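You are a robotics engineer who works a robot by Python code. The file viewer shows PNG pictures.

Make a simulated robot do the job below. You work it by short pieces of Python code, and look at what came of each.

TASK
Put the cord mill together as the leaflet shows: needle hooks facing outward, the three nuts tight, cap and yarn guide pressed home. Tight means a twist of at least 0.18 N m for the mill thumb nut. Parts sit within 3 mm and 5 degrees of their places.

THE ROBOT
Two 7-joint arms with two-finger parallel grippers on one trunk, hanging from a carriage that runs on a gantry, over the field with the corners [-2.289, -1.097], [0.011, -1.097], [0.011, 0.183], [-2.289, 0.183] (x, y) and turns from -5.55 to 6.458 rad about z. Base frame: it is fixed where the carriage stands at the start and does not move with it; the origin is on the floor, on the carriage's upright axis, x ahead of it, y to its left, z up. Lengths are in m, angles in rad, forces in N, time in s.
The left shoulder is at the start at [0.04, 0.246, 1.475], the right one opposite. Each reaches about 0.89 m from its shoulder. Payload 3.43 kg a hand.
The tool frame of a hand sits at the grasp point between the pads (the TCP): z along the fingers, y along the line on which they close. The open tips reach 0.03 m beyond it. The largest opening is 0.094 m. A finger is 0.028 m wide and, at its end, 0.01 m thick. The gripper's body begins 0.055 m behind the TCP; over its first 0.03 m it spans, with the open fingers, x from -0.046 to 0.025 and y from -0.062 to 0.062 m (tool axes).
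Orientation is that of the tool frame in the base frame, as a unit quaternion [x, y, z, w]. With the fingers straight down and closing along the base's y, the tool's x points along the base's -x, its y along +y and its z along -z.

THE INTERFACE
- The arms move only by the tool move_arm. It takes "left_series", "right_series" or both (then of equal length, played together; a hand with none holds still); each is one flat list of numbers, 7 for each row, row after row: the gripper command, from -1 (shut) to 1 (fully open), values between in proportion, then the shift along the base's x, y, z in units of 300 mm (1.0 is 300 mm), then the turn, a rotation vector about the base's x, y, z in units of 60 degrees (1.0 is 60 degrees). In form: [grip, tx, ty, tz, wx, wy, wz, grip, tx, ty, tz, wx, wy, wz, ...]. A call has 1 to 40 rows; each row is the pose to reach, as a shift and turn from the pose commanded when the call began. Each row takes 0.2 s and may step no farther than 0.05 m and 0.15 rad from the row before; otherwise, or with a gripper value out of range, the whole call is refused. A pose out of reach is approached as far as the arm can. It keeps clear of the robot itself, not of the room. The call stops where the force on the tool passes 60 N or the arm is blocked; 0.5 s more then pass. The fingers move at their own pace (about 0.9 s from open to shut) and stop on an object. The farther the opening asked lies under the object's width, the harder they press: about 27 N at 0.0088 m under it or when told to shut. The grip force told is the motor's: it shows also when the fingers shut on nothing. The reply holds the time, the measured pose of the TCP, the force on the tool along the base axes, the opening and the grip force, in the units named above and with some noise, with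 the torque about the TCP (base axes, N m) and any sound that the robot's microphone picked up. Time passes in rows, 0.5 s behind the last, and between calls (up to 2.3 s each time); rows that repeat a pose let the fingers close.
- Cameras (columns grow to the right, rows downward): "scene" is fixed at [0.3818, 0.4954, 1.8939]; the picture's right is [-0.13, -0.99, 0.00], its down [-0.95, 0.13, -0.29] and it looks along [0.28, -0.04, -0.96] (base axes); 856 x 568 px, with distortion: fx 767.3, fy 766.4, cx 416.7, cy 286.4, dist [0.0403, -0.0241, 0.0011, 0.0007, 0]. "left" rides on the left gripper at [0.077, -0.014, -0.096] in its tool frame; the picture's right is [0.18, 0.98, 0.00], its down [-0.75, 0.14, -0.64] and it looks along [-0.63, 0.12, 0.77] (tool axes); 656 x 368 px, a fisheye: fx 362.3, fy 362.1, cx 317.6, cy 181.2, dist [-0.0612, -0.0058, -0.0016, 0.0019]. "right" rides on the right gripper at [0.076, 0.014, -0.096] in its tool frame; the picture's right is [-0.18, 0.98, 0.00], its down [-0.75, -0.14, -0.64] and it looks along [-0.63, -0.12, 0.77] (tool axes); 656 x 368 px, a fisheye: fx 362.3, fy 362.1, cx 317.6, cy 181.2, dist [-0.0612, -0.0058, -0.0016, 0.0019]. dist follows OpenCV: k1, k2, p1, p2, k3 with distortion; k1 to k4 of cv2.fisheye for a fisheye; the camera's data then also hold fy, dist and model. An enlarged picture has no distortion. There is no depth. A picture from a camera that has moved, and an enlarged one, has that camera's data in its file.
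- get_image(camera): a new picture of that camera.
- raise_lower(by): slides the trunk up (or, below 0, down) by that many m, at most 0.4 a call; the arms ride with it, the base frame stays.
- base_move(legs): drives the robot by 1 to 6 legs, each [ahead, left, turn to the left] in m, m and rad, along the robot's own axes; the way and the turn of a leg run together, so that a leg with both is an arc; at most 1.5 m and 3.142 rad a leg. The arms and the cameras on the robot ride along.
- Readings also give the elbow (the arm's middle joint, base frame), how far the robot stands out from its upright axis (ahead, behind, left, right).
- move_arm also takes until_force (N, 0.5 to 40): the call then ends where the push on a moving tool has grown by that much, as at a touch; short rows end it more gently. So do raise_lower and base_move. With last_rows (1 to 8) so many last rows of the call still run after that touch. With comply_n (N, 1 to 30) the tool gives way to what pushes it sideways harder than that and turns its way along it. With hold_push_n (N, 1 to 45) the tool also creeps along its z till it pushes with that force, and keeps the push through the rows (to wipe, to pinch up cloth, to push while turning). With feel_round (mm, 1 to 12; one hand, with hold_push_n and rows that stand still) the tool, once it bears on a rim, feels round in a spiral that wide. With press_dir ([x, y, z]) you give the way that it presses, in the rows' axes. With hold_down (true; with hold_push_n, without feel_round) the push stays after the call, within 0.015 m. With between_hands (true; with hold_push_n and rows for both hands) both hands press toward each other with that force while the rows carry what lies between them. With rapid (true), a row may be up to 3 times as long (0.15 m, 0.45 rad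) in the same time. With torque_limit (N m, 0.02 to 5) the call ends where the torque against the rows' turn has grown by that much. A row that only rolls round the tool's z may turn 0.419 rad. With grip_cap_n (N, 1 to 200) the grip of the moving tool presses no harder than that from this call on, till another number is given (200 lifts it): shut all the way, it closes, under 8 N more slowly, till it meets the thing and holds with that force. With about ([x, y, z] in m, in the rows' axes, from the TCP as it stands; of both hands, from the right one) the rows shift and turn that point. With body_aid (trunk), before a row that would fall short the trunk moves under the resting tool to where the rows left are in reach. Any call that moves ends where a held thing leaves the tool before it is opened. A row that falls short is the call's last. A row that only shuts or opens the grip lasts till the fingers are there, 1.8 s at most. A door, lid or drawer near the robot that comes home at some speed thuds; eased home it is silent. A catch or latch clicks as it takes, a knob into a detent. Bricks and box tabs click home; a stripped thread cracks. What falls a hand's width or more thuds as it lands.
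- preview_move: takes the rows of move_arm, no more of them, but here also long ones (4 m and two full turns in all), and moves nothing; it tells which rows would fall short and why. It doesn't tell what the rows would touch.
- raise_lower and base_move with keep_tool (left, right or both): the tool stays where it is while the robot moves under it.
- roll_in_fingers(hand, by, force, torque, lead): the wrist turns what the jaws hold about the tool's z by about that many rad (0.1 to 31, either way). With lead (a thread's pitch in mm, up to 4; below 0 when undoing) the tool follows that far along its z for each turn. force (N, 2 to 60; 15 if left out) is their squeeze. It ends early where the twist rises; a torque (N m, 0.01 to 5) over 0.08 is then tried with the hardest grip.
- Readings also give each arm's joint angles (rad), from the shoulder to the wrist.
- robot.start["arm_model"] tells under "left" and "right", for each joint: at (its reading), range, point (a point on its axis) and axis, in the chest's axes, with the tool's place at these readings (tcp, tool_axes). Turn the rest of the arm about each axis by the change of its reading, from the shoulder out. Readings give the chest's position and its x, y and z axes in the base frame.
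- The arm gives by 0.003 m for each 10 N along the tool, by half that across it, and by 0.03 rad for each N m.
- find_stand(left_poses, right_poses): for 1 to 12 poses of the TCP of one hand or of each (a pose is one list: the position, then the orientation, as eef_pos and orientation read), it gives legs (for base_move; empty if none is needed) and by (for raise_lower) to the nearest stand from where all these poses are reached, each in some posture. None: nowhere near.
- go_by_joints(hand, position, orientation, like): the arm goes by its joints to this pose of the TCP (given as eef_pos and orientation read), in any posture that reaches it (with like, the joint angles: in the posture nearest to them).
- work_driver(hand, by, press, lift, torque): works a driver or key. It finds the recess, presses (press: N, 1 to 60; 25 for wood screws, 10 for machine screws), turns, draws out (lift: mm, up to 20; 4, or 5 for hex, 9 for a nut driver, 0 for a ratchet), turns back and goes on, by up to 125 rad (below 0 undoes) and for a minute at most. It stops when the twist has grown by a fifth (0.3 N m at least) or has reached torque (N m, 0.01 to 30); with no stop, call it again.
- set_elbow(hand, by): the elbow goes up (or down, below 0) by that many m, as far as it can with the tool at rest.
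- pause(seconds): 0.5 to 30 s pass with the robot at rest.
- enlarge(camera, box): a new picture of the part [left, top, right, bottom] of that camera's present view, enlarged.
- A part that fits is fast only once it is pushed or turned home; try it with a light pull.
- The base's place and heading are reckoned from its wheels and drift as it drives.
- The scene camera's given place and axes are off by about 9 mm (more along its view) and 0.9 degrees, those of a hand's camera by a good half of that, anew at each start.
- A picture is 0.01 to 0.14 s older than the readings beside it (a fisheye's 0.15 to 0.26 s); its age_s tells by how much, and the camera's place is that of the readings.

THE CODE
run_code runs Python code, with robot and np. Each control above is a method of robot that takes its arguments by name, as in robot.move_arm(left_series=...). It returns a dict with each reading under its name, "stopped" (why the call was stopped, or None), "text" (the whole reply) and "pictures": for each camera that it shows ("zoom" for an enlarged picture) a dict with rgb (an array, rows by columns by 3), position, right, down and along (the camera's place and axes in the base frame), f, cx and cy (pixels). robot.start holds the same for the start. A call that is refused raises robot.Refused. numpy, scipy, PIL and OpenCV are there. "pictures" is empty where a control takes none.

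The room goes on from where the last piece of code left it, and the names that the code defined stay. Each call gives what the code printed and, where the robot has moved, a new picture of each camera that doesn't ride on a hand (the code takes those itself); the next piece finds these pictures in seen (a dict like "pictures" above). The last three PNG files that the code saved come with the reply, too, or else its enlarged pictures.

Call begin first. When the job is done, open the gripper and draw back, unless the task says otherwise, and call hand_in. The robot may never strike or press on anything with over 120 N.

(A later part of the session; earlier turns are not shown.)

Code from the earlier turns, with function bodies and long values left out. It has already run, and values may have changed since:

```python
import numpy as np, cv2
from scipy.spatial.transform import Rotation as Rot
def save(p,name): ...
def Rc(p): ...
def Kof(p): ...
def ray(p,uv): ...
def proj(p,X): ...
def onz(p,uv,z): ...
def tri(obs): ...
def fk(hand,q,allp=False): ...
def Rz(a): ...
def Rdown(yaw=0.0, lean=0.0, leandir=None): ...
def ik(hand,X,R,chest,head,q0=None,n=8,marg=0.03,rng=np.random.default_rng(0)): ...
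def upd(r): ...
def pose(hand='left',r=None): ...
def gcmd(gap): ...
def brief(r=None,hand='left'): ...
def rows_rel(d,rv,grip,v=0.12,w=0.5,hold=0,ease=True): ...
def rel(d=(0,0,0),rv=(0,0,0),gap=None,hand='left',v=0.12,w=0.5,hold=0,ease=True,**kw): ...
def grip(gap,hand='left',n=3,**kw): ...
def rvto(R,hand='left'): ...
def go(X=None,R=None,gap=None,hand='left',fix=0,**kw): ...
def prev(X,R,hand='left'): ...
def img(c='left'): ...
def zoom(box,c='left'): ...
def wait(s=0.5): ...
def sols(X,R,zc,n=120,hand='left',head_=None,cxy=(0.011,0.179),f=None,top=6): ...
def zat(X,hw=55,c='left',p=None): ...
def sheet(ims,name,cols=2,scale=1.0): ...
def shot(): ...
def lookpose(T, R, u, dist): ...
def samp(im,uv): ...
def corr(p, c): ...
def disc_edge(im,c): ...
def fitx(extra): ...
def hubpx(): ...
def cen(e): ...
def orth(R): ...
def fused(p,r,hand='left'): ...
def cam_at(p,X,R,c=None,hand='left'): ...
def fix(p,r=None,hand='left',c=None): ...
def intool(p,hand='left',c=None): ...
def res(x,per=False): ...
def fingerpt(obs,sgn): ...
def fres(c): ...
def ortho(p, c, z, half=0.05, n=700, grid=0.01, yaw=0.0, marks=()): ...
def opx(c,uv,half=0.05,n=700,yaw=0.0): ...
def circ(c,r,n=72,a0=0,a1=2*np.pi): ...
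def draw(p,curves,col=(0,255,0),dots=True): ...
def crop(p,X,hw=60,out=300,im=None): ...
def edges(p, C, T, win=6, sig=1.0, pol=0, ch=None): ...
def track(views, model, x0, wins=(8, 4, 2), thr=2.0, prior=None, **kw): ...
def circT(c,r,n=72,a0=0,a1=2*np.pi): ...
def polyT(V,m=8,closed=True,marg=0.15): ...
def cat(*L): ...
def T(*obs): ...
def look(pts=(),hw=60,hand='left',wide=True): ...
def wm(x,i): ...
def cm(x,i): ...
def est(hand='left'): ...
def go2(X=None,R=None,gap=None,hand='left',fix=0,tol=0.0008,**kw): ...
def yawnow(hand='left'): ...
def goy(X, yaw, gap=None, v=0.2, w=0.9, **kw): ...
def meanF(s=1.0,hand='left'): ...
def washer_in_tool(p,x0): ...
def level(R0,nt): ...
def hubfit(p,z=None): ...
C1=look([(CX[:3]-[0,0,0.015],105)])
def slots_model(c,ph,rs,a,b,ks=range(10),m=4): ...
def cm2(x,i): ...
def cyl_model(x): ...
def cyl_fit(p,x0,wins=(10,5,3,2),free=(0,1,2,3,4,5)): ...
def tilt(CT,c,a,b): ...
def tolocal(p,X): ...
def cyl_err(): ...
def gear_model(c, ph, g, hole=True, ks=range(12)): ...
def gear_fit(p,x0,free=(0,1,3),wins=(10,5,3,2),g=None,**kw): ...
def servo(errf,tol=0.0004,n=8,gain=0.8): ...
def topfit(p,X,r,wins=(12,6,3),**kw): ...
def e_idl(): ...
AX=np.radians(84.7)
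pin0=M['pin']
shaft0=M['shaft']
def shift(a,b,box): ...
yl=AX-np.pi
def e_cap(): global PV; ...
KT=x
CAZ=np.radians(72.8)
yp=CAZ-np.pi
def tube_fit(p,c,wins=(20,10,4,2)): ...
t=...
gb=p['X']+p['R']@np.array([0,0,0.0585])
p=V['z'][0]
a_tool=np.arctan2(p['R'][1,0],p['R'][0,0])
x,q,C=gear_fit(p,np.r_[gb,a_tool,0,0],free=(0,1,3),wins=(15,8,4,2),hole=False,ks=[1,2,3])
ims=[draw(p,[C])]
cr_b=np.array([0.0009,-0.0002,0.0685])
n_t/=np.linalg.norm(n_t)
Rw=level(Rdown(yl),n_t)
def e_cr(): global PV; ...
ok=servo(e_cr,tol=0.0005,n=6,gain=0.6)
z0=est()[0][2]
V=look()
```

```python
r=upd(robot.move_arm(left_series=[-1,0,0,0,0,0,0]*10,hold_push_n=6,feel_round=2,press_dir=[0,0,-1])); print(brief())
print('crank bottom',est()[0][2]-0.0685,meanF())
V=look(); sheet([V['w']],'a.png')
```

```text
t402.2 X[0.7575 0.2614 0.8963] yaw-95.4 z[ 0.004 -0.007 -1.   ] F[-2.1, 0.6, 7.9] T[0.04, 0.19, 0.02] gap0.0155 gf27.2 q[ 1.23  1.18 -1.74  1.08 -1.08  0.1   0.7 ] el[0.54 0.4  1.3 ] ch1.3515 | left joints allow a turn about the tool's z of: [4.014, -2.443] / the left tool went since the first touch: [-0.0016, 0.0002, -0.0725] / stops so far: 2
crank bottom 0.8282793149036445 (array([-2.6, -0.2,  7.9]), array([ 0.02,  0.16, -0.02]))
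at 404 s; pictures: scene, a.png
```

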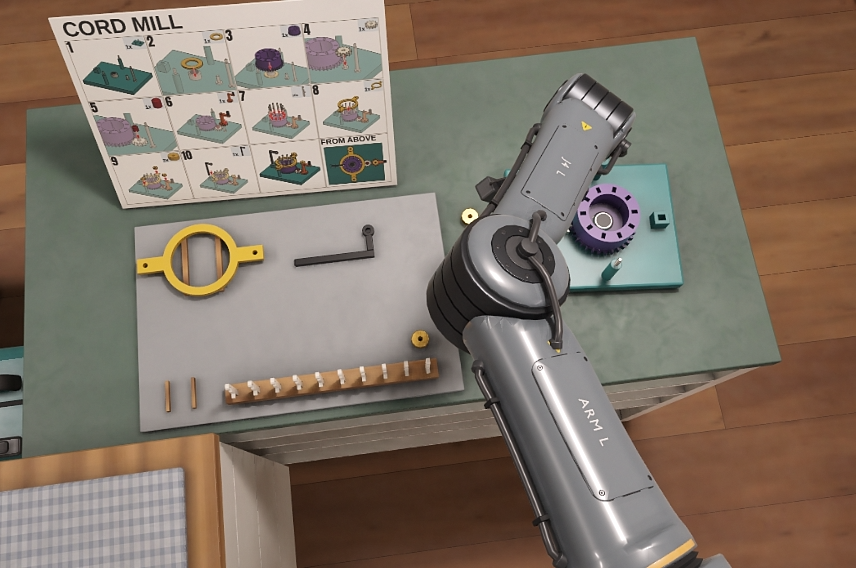

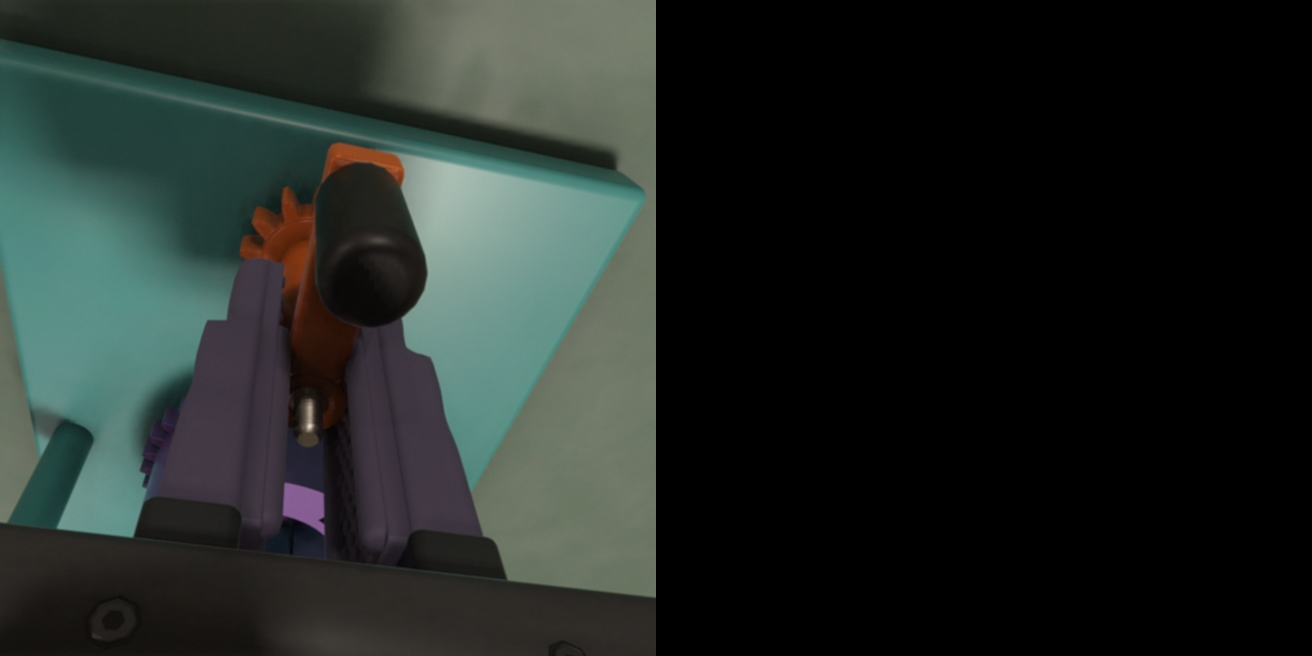

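```python
r=rel([0,0,0.002],hold=1); print(brief())
r=grip(0.03,n=3,grip_cap_n=200); print(brief())
r=upd(robot.raise_lower(by=0.04)); r=rel([0,0,0.04]); print(brief())
r=go2([0.74,0.24,0.975],Rdown(AX-np.pi/2),gap=0.08,v=0.1); print(brief())
mid=(pin0+shaft0)/2; mid[2]=0.84
V=look([(mid,60),(shaft0,40)]); sheet([V['w'],V['z'][0],V['z'][1]],'a.png',cols=3)
```

```text
t404.2 X[0.7577 0.2616 0.8963] yaw-95.3 z[ 0.004 -0.007 -1.   ] F[-0.9, -0.9, 5.1] T[-0.02, 0.13, 0.04] gap0.0155 gf26.6 q[ 1.23  1.18 -1.74  1.09 -1.07  0.1   0.7 ] el[0.55 0.4  1.29] ch1.3513 | left joints allow a turn about the tool's z of: [4.014, -2.443] / stops so far: 2
t405.8 X[0.7576 0.2616 0.8964] yaw-95.3 z[ 0.004 -0.007 -1.   ] F[-1.1, -1.0, -0.7] T[-0.03, -0.03, -0.02] gap0.0295 gf0.1 q[ 1.23  1.18 -1.74  1.09 -1.07  0.1   0.7 ] el[0.55 0.4  1.29] ch1.3513 | left joints allow a turn about the tool's z of: [4.014, -2.443] / stops so far: 2
t407.8 X[0.7578 0.2615 0.9772] yaw-95.3 z[ 0.007 -0.007 -1.   ] F[0.0, -0.1, -0.4] T[0.01, -0.01, -0.02] gap0.0295 gf0.0 q[ 1.3   1.24 -1.7   1.17 -1.17  0.07  0.7 ] el[0.54 0.42 1.35] ch1.392 | left joints allow a turn about the tool's z of: [3.84, -2.443] / stops so far: 2
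t411.4 X[0.7392 0.2409 0.9745] yaw-5.3 z[ 0.002 -0.002 -1.   ] F[0.5, -0.8, 0.6] T[0.03, 0.02, 0.0] gap0.0803 gf0.1 q[ 1.17  1.23 -1.5   1.23 -1.23 -0.02  2.31] el[0.54 0.42 1.33] ch1.3903 | left joints allow a turn about the tool's z of: [5.585, -0.698] / stops so far: 2
at 412 s; pictures: scene, a.png
```

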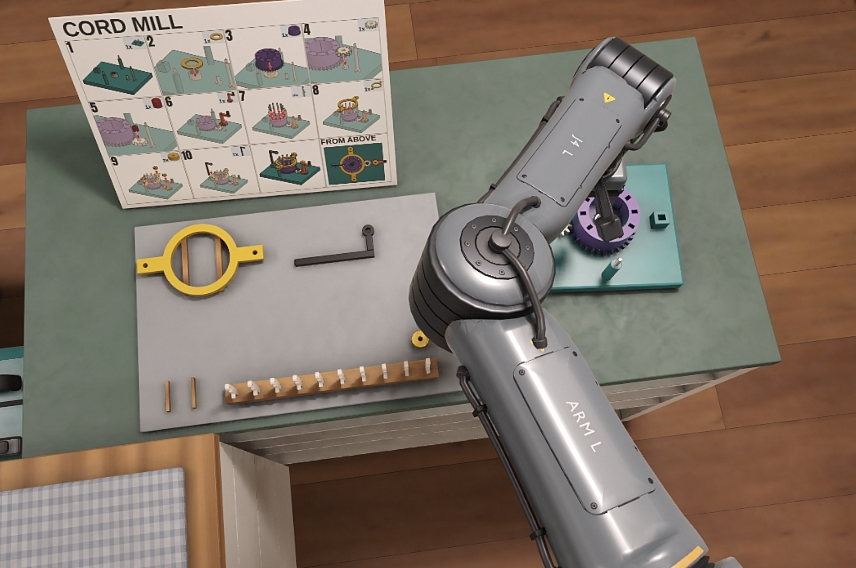

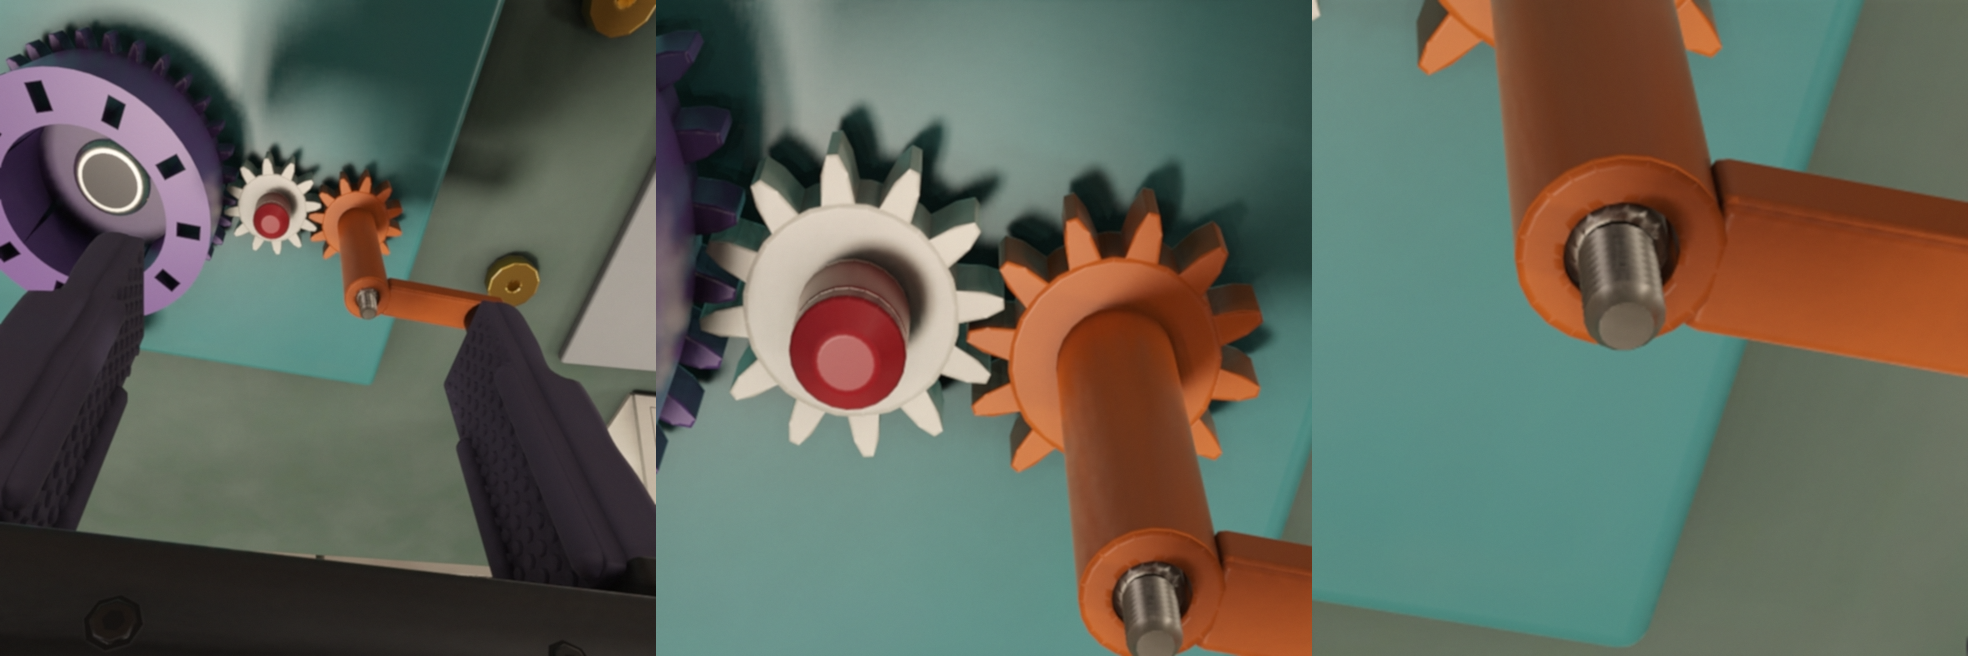

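```python
n0=np.array([0.5645,0.7185,0.86]); n9=np.array([0.565,0.449,0.86])
r=go2([0.60,0.45,0.98],Rdown(0.0),v=0.15); print(brief())
r=go2([0.565,0.47,0.95],Rdown(0.0),v=0.1); print(brief())
N1=look([(n9,70),(n9+[0,0.06,0],70)])
r=go2([0.58,0.735,0.96],Rdown(-1.57),v=0.15); print(brief())
r=go2([0.58,0.755,0.92],Rdown(-1.57),v=0.08); print(brief())
N2=look([(n0,70)])
sheet([N1['w'],N1['z'][0],N2['w'],N2['z'][0]],'a.png')
```

```text
t414.2 X[0.5992 0.4485 0.9816] yaw-0.0 z[-0.002  0.008 -1.   ] F[-0.8, 0.4, -0.2] T[0.04, 0.03, 0.01] gap0.0803 gf0.1 q[ 0.97  1.88 -1.68  1.85 -0.88 -0.01  2.37] el[0.43 0.58 1.43] ch1.3929 | left joints allow a turn about the tool's z of: [5.411, -0.698] / stops so far: 2
t415.2 X[0.5649 0.4703 0.9498] yaw-0.0 z[-0.002  0.    -1.   ] F[-0.9, 0.0, -0.6] T[-0.01, 0.0, 0.01] gap0.0803 gf0.0 q[ 0.93  1.9  -1.8   1.88 -0.7  -0.04  2.35] el[0.42 0.58 1.43] ch1.3929 | left joints allow a turn about the tool's z of: [5.411, -0.698] / stops so far: 2
t419.5 X[0.5793 0.7369 0.9575] yaw-90.0 z[-0.007 -0.001 -1.   ] F[0.3, 0.1, -0.7] T[-0.04, -0.03, 0.02] gap0.0803 gf0.0 q[ 0.62  1.85 -2.15  1.24 -0.07  0.56  0.65] el[0.43 0.58 1.43] ch1.3911 | left joints allow a turn about the tool's z of: [4.189, -3.491] / stops so far: 2
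t420.5 X[0.5807 0.7532 0.9212] yaw-89.9 z[ 0.  0. -1.] F[-0.2, -1.4, -0.3] T[0.02, 0.01, 0.01] gap0.0803 gf0.0 q[ 0.79  1.7  -2.52  1.07  0.18  0.58  0.84] el[0.45 0.57 1.4 ] ch1.3912 | left joints allow a turn about the tool's z of: [4.014, -2.269] / stops so far: 2
at 421 s; pictures: scene, a.png
```

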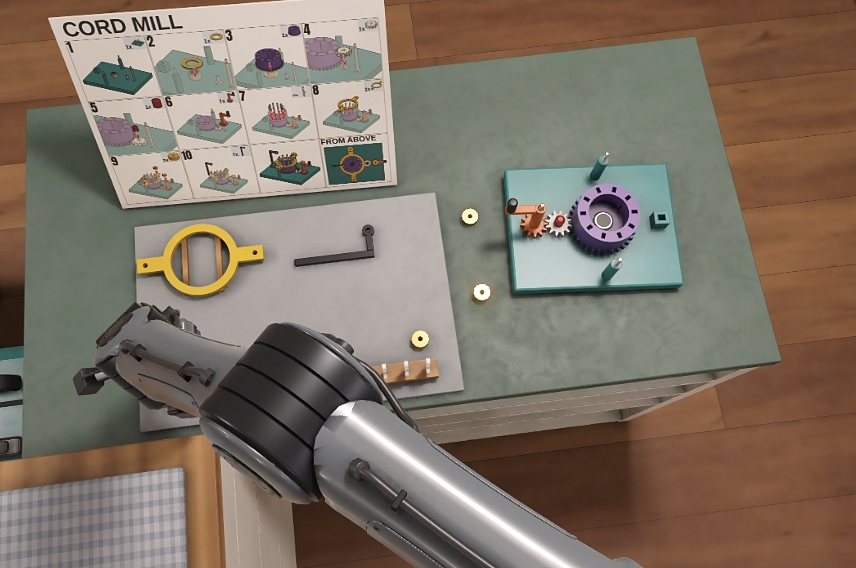

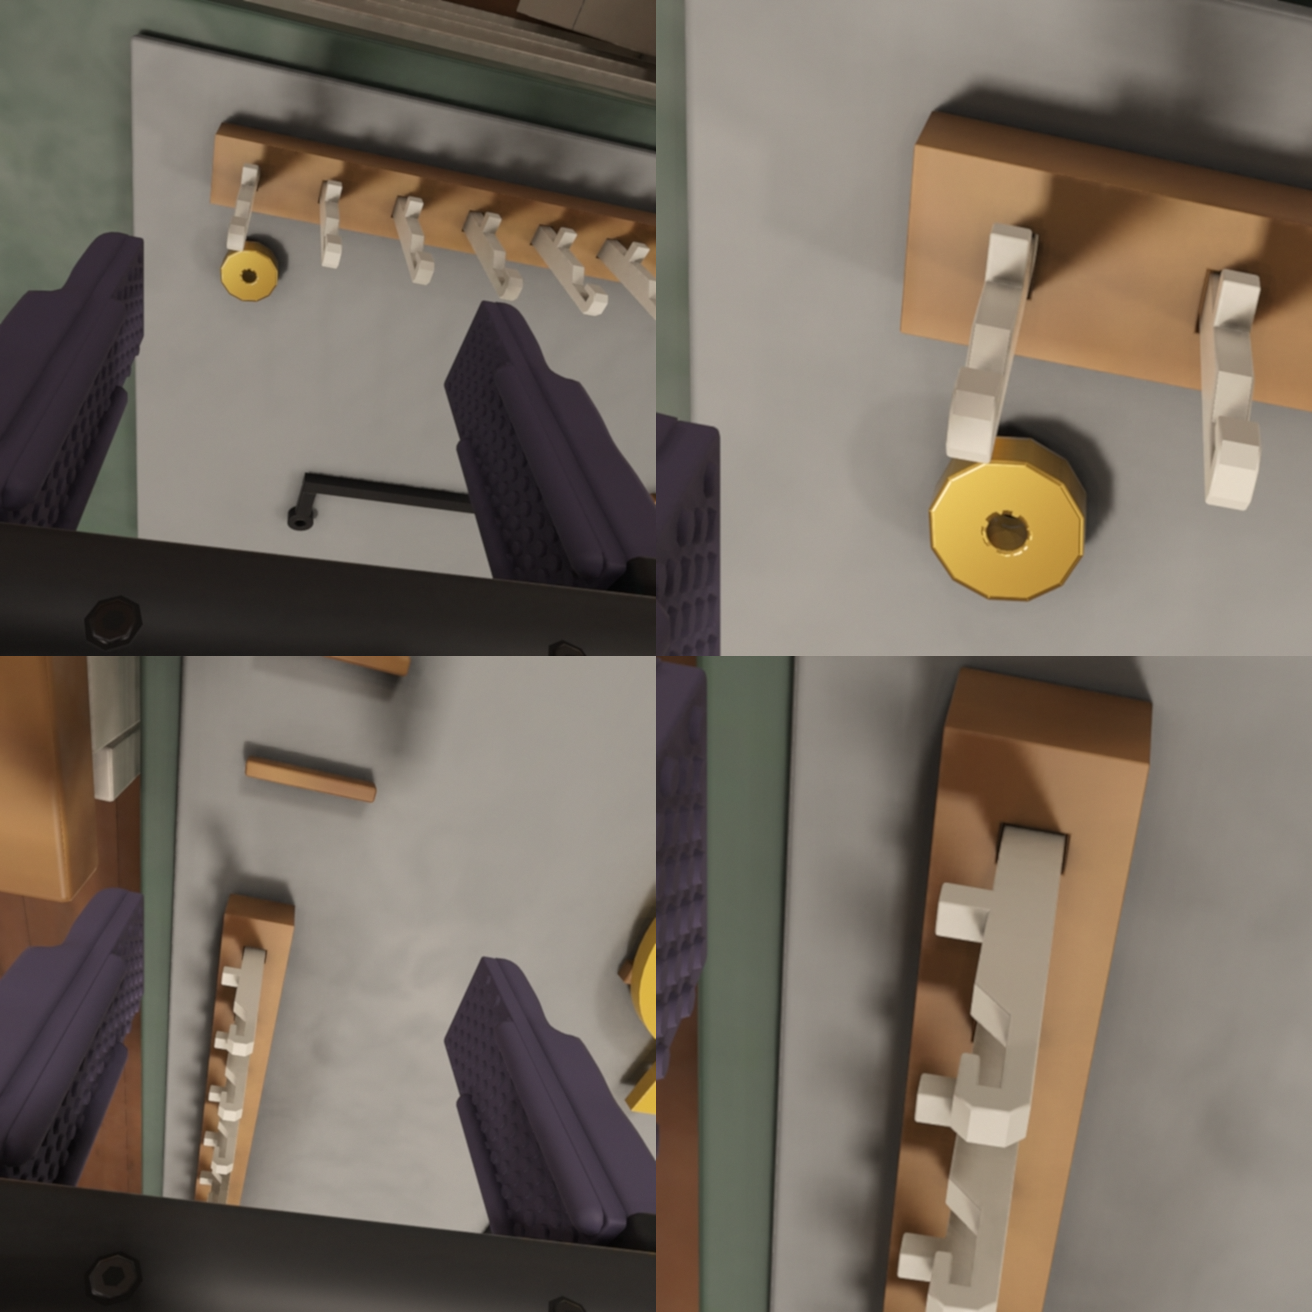

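```python
p=N2['z'][0]
print('rack corners',tri([(p,(1148-656,766-656)),(C1['z'][0],(738-656,470))]))
zr=0.823
A=onz(p,(1003-656,828-656),zr); B=onz(p,(1064-656,836-656),zr); print(A,B)
def vortho(p,c,ex,W=0.04,H=0.085,z0=0.81,s=9000):
    nx,nz=int(W*s),int(H*s); a=(np.arange(nx)+0.5)/s-W/2; z=z0+H-(np.arange(nz)+0.5)/s; A_,Z=np.meshgrid(a,z)
    Wd=np.c_[c[0]+ex[0]*A_.ravel(),c[1]+ex[1]*A_.ravel(),Z.ravel()]; u=proj(p,Wd).reshape(nz,nx,2).astype(np.float32); o=cv2.remap(p['rgb'],u[...,0],u[...,1],cv2.INTER_CUBIC); ov=o.copy()
    for k in np.arange(-W/2,W/2,0.005): cv2.line(ov,(int((k+W/2)*s),0),(int((k+W/2)*s),nz),(255,255,0),1)
    for k in np.arange(0,H,0.005):
        y=int((H-k)*s); cv2.line(ov,(0,y),(nx,y),(255,255,0),1); cv2.putText(ov,'%.3f'%(z0+k),(2,y-2),0,0.4,(255,0,0),1)
    return cv2.addWeighted(ov,0.5,o,0.5,0)
c=(A+B)/2
sheet([vortho(p,c,[1,0]),vortho(p,c-[0,0.03,0],[1,0])],'a.png')
Z=zoom([215,345,450,415],'scene'); save(Z,'b.png')
```

```text
rack corners (array([0.5789, 0.7326, 0.8257]), [0.3, 0.3])
[0.5618 0.7185 0.823 ] [0.5698 0.7189 0.823 ]
at 421 s; pictures: a.png, b.png
```

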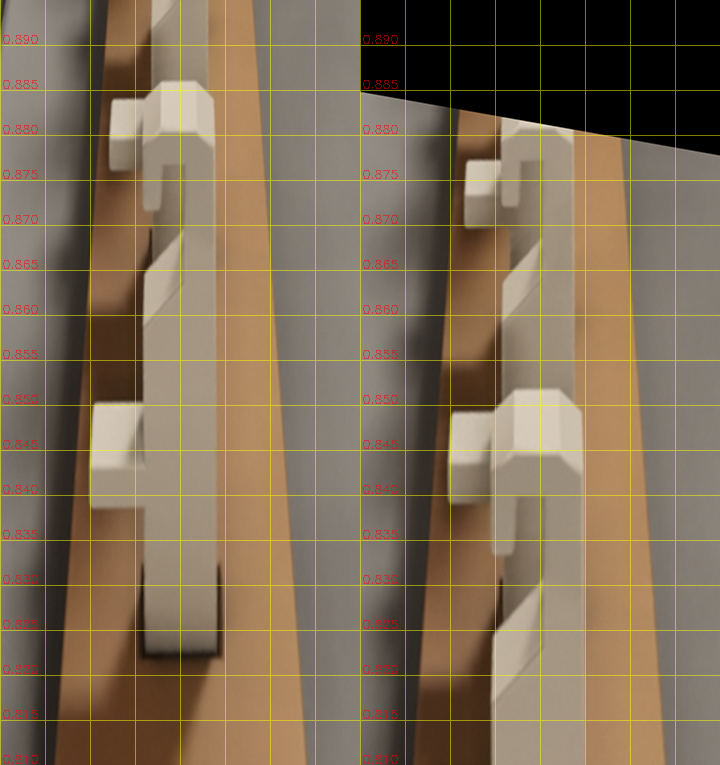

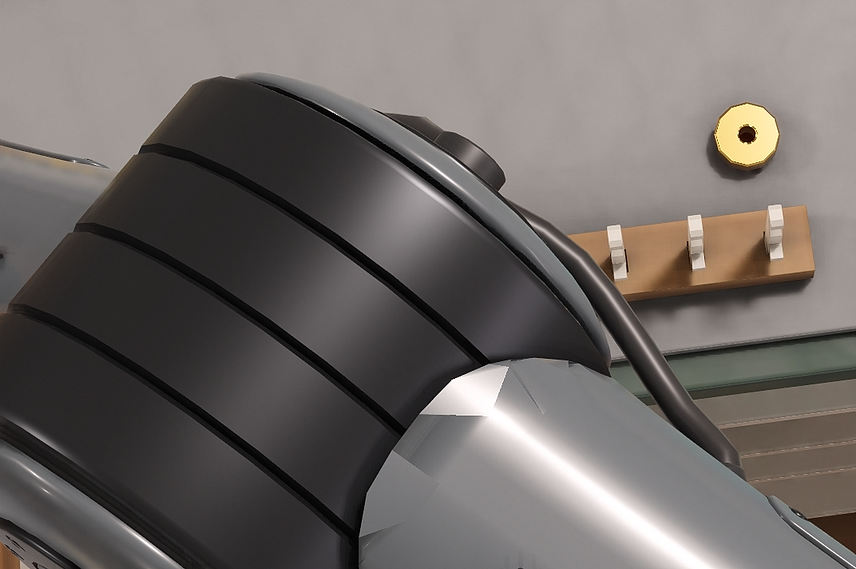

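```python
print('left finger outer step',fingerpt([(1,(69,240)),(2,(134,251)),(3,(181,259))],-1))
print('right finger outer step',fingerpt([(0,(487,309)),(1,(950-525,298)),(2,(1420-1050,290)),(3,(329,808-525))],1))
print('right finger step inner',fingerpt([(0,(465,303)),(1,(929-525,292)),(2,(1400-1050,284)),(3,(310,803-525))],1))
print('right rail tip',fingerpt([(0,(423,295)),(1,(893-525,286)),(3,(270,795-525))],1))
r=go2([0.58,0.70,0.96],Rdown(-0.8),v=0.1); 
r=go2([0.565,0.70,0.94],Rdown(0.0),v=0.1); print(brief())
N3=look([(n0,60),(n0-[0,0.03,0],60)])
r=go2([0.565,0.585,0.94],Rdown(0.0),v=0.1); print(brief())
N4=look([(n0-[0,0.135,0],100)])
sheet([N3['w'],N3['z'][0],N4['w'],N4['z'][0]],'a.png')
```

```text
left finger outer step (array([ 0.0143, -0.0149,  0.0012]), [0.1, 0.0, 0.1])
right finger outer step (array([0.0145, 0.0137, 0.0004]), [0.2, 0.2, 0.1, 0.2])
right finger step inner (array([0.0131, 0.0096, 0.0037]), [0.2, 0.3, 0.2, 0.2])
right rail tip (array([0.0114, 0.0001, 0.0068]), [0.4, 0.7, 0.2])
t425.0 X[0.5664 0.7006 0.9405] yaw0.0 z[-0.004 -0.002 -1.   ] F[0.3, -0.1, -0.2] T[-0.01, -0.01, -0.01] gap0.0803 gf0.1 q[ 1.02  1.94 -2.26  1.34 -0.4   0.4   2.  ] el[0.4  0.6  1.44] ch1.3956 | left joints allow a turn about the tool's z of: [5.585, -1.745] / stops so far: 2
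t427.0 X[0.5639 0.5857 0.9393] yaw-0.1 z[-0.004  0.002 -1.   ] F[0.4, 0.0, 0.0] T[-0.02, 0.01, 0.01] gap0.0803 gf0.0 q[ 0.99  1.97 -2.03  1.66 -0.56  0.14  2.12] el[0.4  0.6  1.44] ch1.3956 | left joints allow a turn about the tool's z of: [5.411, -1.396] / stops so far: 2
at 428 s; pictures: scene, a.png
```

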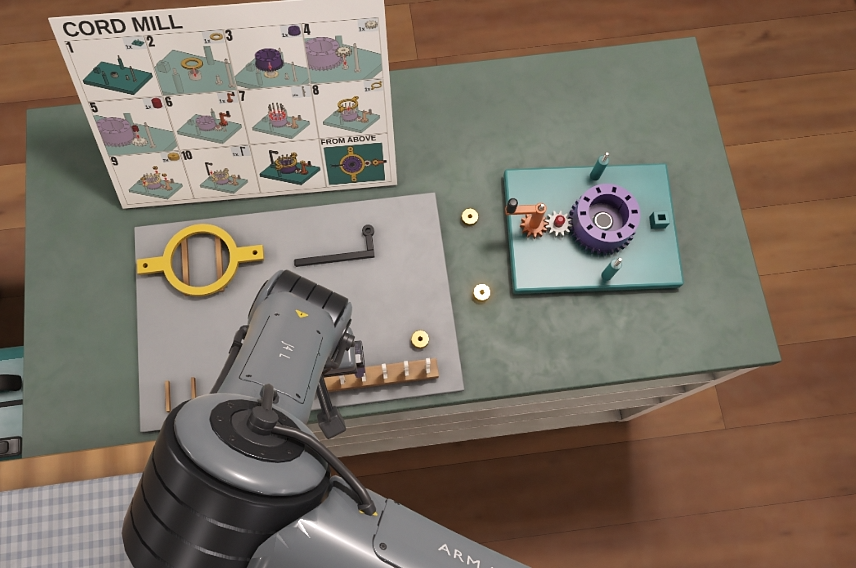

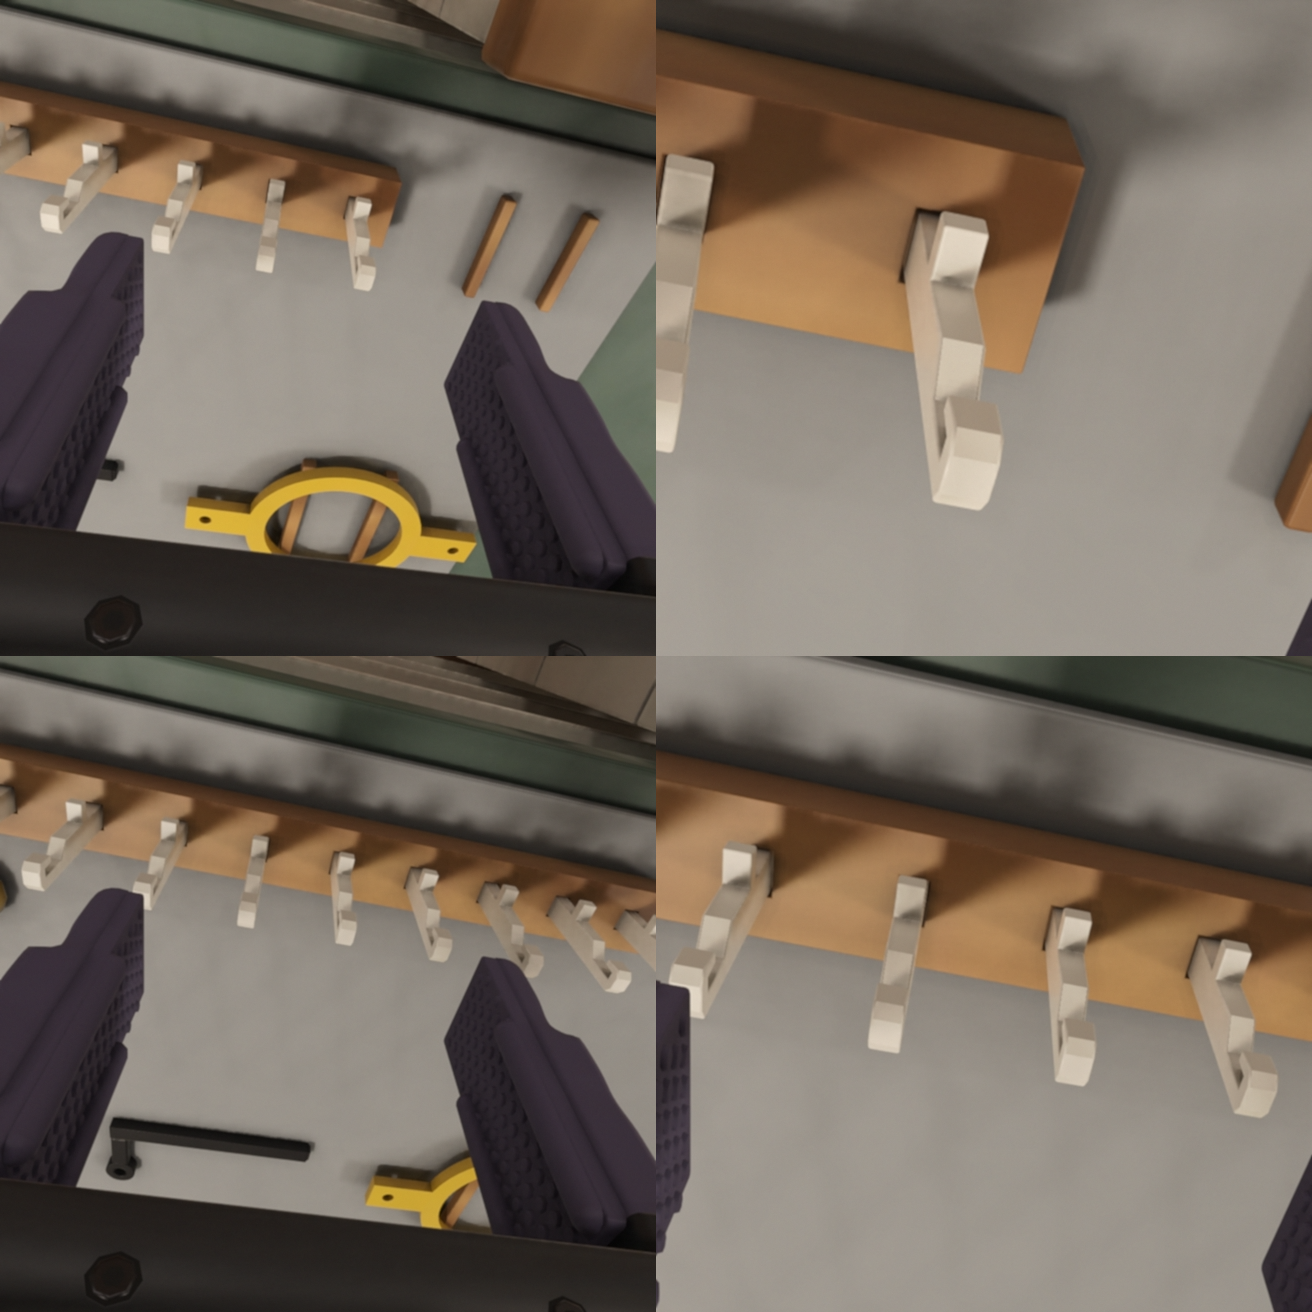

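```python
a,b=N3['z'][0],N2['z'][0]
print('top',tri([(a,(970-656,472)),(b,(991-656,1126-656))]))
print('butt top outer +y corner',tri([(a,(987-656,233)),(b,(938-656,906-656))]))
print('butt bottom outer +y corner',tri([(a,(985-656,218)),(b,(942-656,884-656))]))
print('rack corner',tri([(a,(1083-656,167)),(b,(945-656,728-656))]))
print('counter',tri([(N3['w'],(497,72)),(N2['w'],(65,898-656))]))
src = r'''
# needle frame: origin at the middle of its top face, x outward (hook side), z up
NG={'L':0.072,'bt':0.0375,'bb':0.042,'bo':0.010}
def needle_edges(which,side=1):
    # side: which flat face (sign of needle y) is in view
    w=0.0025; L=NG['L']; bt,bb,bo=NG['bt'],NG['bb'],NG['bo']; E=[]
    def seg(a,b,m=5,marg=0.15): E.append(polyT([a,b],m,False,marg))
    if 'top' in which:
        for s in (1,-1): seg([-0.002,s*w,0],[0.002,s*w,0]); seg([0.004,s*w,-0.003],[0.004,s*w,-0.008])
        seg([-0.002,-w,0],[-0.002,w,0],3); seg([0.002,-w,0],[0.002,w,0],3)
    if 'butt' in which:
        for s in (1,-1): seg([0.005,s*w,-bt],[bo,s*w,-bt])
        seg([bo,-w,-bb],[bo,w,-bb],5,0.2); seg([bo,-w,-bt],[bo,w,-bt],5,0.2)
    if 'mid' in which:
        for s in (1,-1): seg([0.004,s*w,-0.023],[0.004,s*w,-0.036],6)
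    if 'low' in which:
        for s in (1,-1): seg([0.004,s*w,-L+0.003],[0.004,s*w,-L+0.012],6)
    if 'end' in which:
        seg([0.004,-w,-L],[0.004,w,-L],7,0.2)
    return cat(*E)
def place(CT,X,R): return CT[0]@R.T+X,CT[1]@R.T
'''
open('h14.py','w').write(src); exec(src)
```

```text
top (array([0.566 , 0.7175, 0.8817]), [0.1, 0.1])
butt top outer +y corner (array([0.5561, 0.7197, 0.8459]), [0.3, 0.3])
butt bottom outer +y corner (array([0.5561, 0.72  , 0.8414]), [0.3, 0.3])
rack corner (array([0.5535, 0.7324, 0.8256]), [0.3, 0.3])
counter (array([0.5095, 0.743 , 0.8552]), [1.6, 1.6])
at 428 s; pictures: none, as the robot has not moved
```

```python
NG.update(bt=0.036,bb=0.0405,L=0.073); ZN=0.882
src = r'''
def nfit(p,X0,R0,which,free='xy',wins=(20,10,5,2.5),thr=1.5,prior=None):
    # params: shift along needle axes x,y,z and turns about them
    idx=['xyzabc'.index(c) for c in free]; CT=needle_edges(which)
    def full(y):
        v=np.zeros(6); v[idx]=y; return X0+R0@v[:3],R0@Rot.from_rotvec(v[3:]).as_matrix()
    y,q=track([p],lambda y,i:place(CT,*full(y)),np.zeros(len(idx)),wins=wins,thr=thr,prior=prior)
    X,R=full(y); return X,R,q,place(CT,X,R)[0]
'''
open('h15.py','w').write(src); exec(src)
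print(onz(N1['z'][0],(970-656,438),ZN))
def rackpos(k): return np.array([0.566,0.7173-0.03*k,ZN])
k=9; X=rackpos(k)
r=go2([X[0],X[1],0.94],Rdown(0),gap=0.018,v=0.1); print(brief())
r=go2([X[0],X[1],0.917],Rdown(0),v=0.05,fix=1); print(brief())
V=look([(X-[0,0,0.02],50)]); p=V['z'][0]
Xn,Rn_,q,C=nfit(p,X,Rz(np.pi),('top','butt','mid')); print(Xn,q,tolocal(p,Xn))
Xn2,Rn2,q,C2=nfit(p,Xn,Rz(np.pi),('top','butt','mid'),free='xyab',wins=(5,2.5)); print(Xn2,q,Rn2[:,2])
sheet([V['w'],draw(p,[C],col=(255,0,0)),draw(p,[C2],col=(255,0,0))],'a.png',cols=3)
```

```text
[0.567  0.4471 0.882 ]
t429.4 X[0.5652 0.4469 0.9404] yaw-0.6 z[ 0.004 -0.006 -1.   ] F[-0.2, 0.0, -0.7] T[0.03, 0.02, 0.02] gap0.018 gf0.0 q[ 1.02  1.85 -1.87  1.88 -0.72 -0.09  2.37] el[0.43 0.58 1.42] ch1.3956 | left joints allow a turn about the tool's z of: [5.411, -0.698] / stops so far: 2
t431.4 X[0.5661 0.4466 0.9181] yaw0.1 z[ 0.006 -0.006 -1.   ] F[-0.3, 0.1, -0.4] T[-0.02, 0.01, -0.01] gap0.018 gf0.1 q[ 0.97  1.81 -1.88  1.85 -0.66 -0.08  2.39] el[0.44 0.57 1.41] ch1.3881 | left joints allow a turn about the tool's z of: [5.411, -0.524] / stops so far: 2
[0.5653 0.4475 0.882 ] (51, 0.6470588235294118, 0.726126550018054) [0.0011 0.001  0.0354]
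[0.5655 0.4474 0.882 ] (58, 0.7758620689655172, 0.34642947318938877) [ 0.0064 -0.003   1.    ]
at 432 s; pictures: scene, a.png
```

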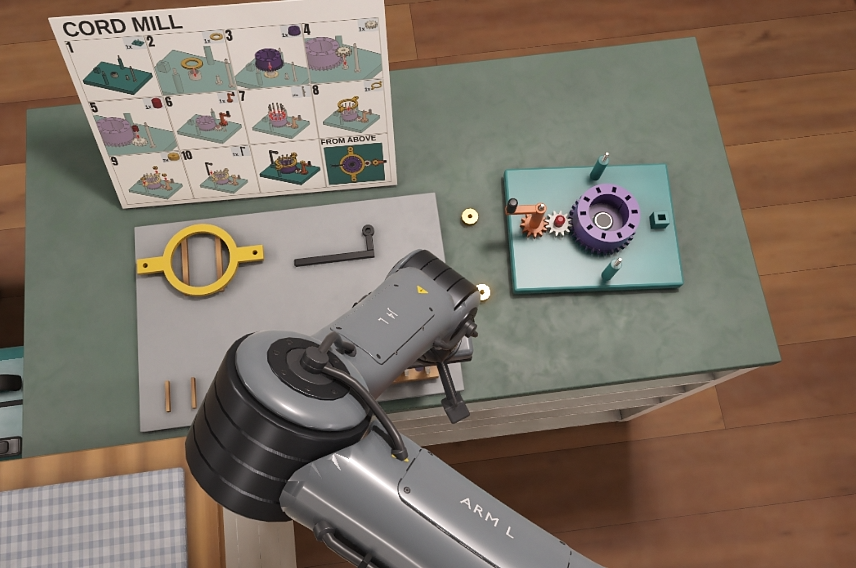

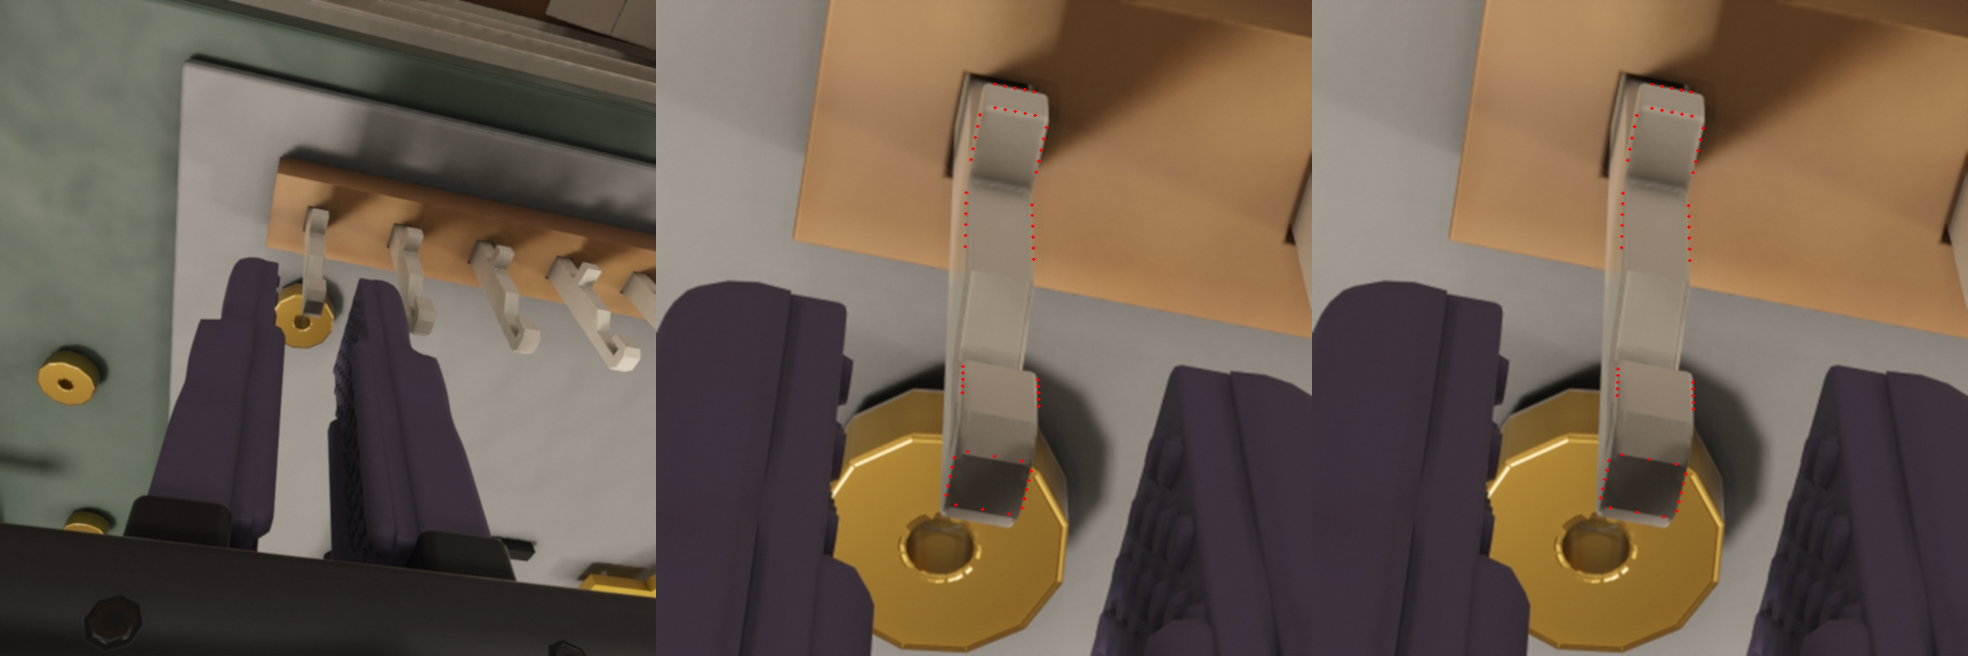

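```python
def e_rack(X,which=('top','butt','mid'),show=True):
    global PV,LAST
    V=look([(X-[0,0,0.025],50)],wide=False); p=V['z'][0]
    Xn,Rn_,q,C=nfit(p,X,Rz(np.pi),which); PV=draw(p,[C],col=(255,0,0)); LAST=(p,Xn,q)
    m=Xn-[0,0,0.012]; t=p['X']+p['R'][:,2]*((m[2]-p['X'][2])/p['R'][2,2]) if p['X'][2]<0.9 else p['X']+p['R'][:,2]*0.019
    e=(m-t)[:2]
    if show: print('  rack err',(e*1000).round(2),q[:2],Xn)
    return e
X=Xn2.copy()
for i in range(6):
    e=e_rack(X)
    if abs(e[1])<0.0004 and abs(e[0])<0.001: break
    rel([e[0]*0.7,e[1]*0.7,0],hold=1)
r=upd(robot.raise_lower(by=0.889-est()[0][2],until_force=3)); print(brief())
e=e_rack(X,('butt','mid')); ims=[PV]
if abs(e[1])<0.0008 and not r['stopped']:
    r=grip(0.0,n=4,grip_cap_n=200); print(brief()); print(meanF())
    zg=est()[0][2]
    r=upd(robot.raise_lower(by=0.03,until_force=4)); print(brief())
    V=look([(pose()[0]-[0.005,0,0.065],40)]); ims+=[V['w'],V['z'][0]]
sheet(ims,'a.png',cols=3)
```

```text
rack err [-0.78  0.98] (51, 0.7254901960784313) [0.5655 0.4475 0.882 ]
  rack err [-1.07  0.92] (51, 0.6078431372549019) [0.5652 0.4475 0.882 ]
  rack err [-0.03 -0.22] (52, 0.7307692307692307) [0.5662 0.4477 0.882 ]
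t436.7 X[0.5641 0.4486 0.8897] yaw0.1 z[ 0.006 -0.006 -1.   ] F[0.1, -0.4, -0.2] T[-0.02, 0.01, 0.02] gap0.018 gf0.1 q[ 1.    1.8  -1.92  1.84 -0.65 -0.09  2.38] el[0.44 0.57 1.38] ch1.3633 | stops so far: 2
  rack err [ 0.32 -0.36] (28, 0.7142857142857143) [0.5656 0.4477 0.882 ]
t438.6 X[0.564  0.4487 0.8895] yaw0.1 z[ 0.006 -0.006 -1.   ] F[-0.1, 0.1, 0.0] T[0.02, 0.03, 0.03] gap0.0044 gf27.0 q[ 1.    1.8  -1.92  1.84 -0.65 -0.09  2.38] el[0.44 0.57 1.38] ch1.3633 | left joints allow a turn about the tool's z of: [5.411, -0.524] / stops so far: 2
(array([ 0.2,  0.4, -0.1]), array([-0.01, -0.01,  0.02]))
t442.2 X[0.5642 0.4473 0.9195] yaw0.1 z[ 0.006 -0.006 -1.   ] F[-1.0, 0.1, -0.1] T[-0.02, 0.03, -0.01] gap0.0044 gf27.0 q[ 1.    1.8  -1.92  1.84 -0.66 -0.09  2.38] el[0.44 0.57 1.41] ch1.3937 | stops so far: 2
at 443 s; pictures: scene, a.png
```

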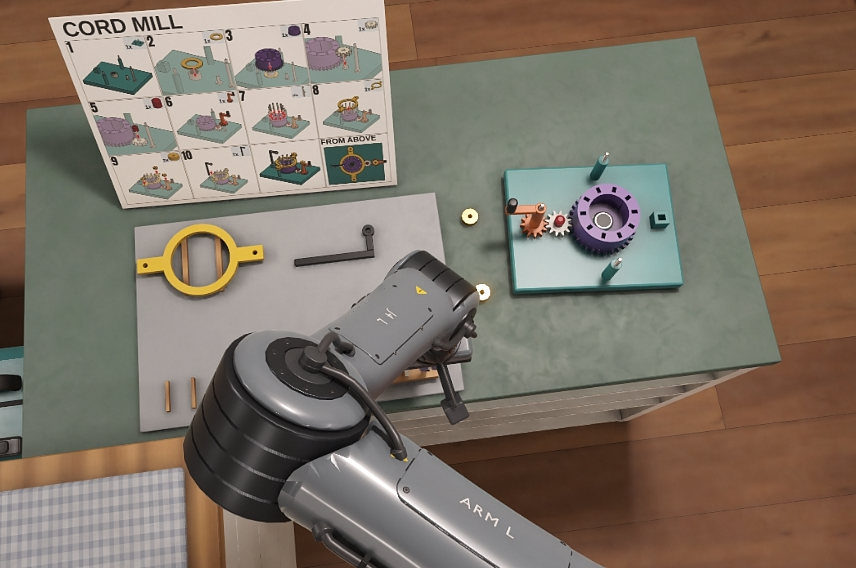

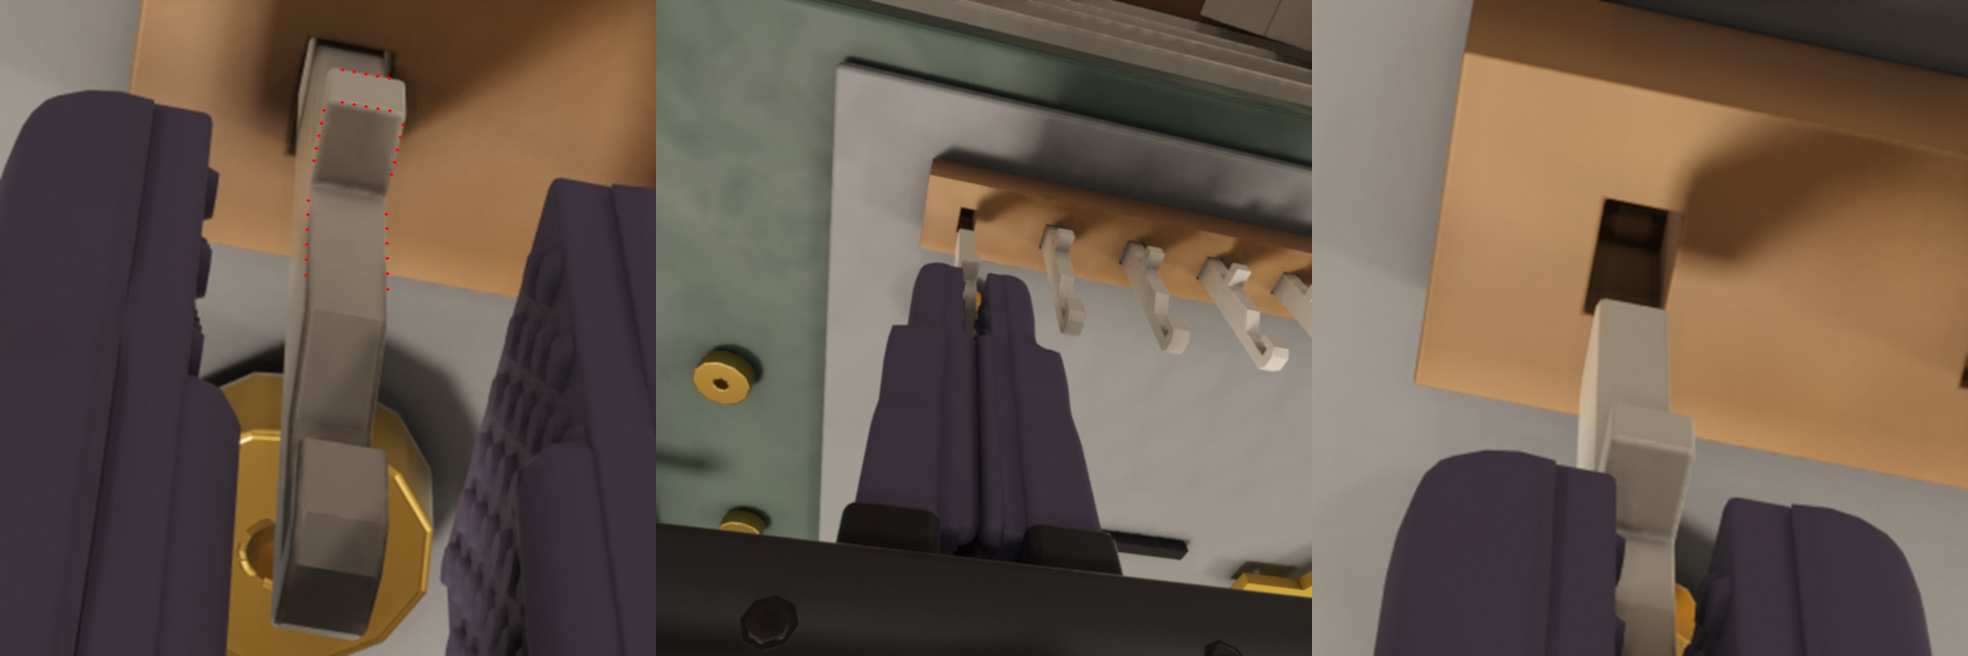

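```python
p=V['z'][0]; pg=LAST[0]; Xr=LAST[1]
nt=tolocal(pg,Xr); nR=pg['R'].T@Rz(np.pi); print(nt,zg,pg['X'])
X0=p['X']+p['R']@nt; R0=p['R']@nR
Xn,Rn_,q,C=nfit(p,X0,R0,('butt',),wins=(15,8,4,2)); print(tolocal(p,Xn),q)
for L in (0.070,0.071,0.072,0.073,0.074,0.075):
    NG['L']=L; C,T_=place(needle_edges(('end',)),Xn,Rn_); e,nn,g=edges(p,C,T_,20); print(L,np.median(((e-proj(p,C))*nn).sum(1)).round(2),g.mean().round(1))
NG['L']=0.072
save(draw(p,[place(needle_edges(('butt','low','end')),Xn,Rn_)[0]],col=(255,0,0)),'a.png')
```

```text
[-0.0004 -0.0004  0.0077] 0.889695983211451 [0.5652 0.4482 0.8897]
[-0.0004 -0.0007  0.0077] (12, 1.0, 0.21184438122081295)
0.07 6.0 45.1
0.071 11.75 44.6
0.072 17.5 44.2
0.073 20.0 0.0
0.074 -20.0 0.3
0.075 -20.0 0.0
at 443 s; pictures: a.png
```

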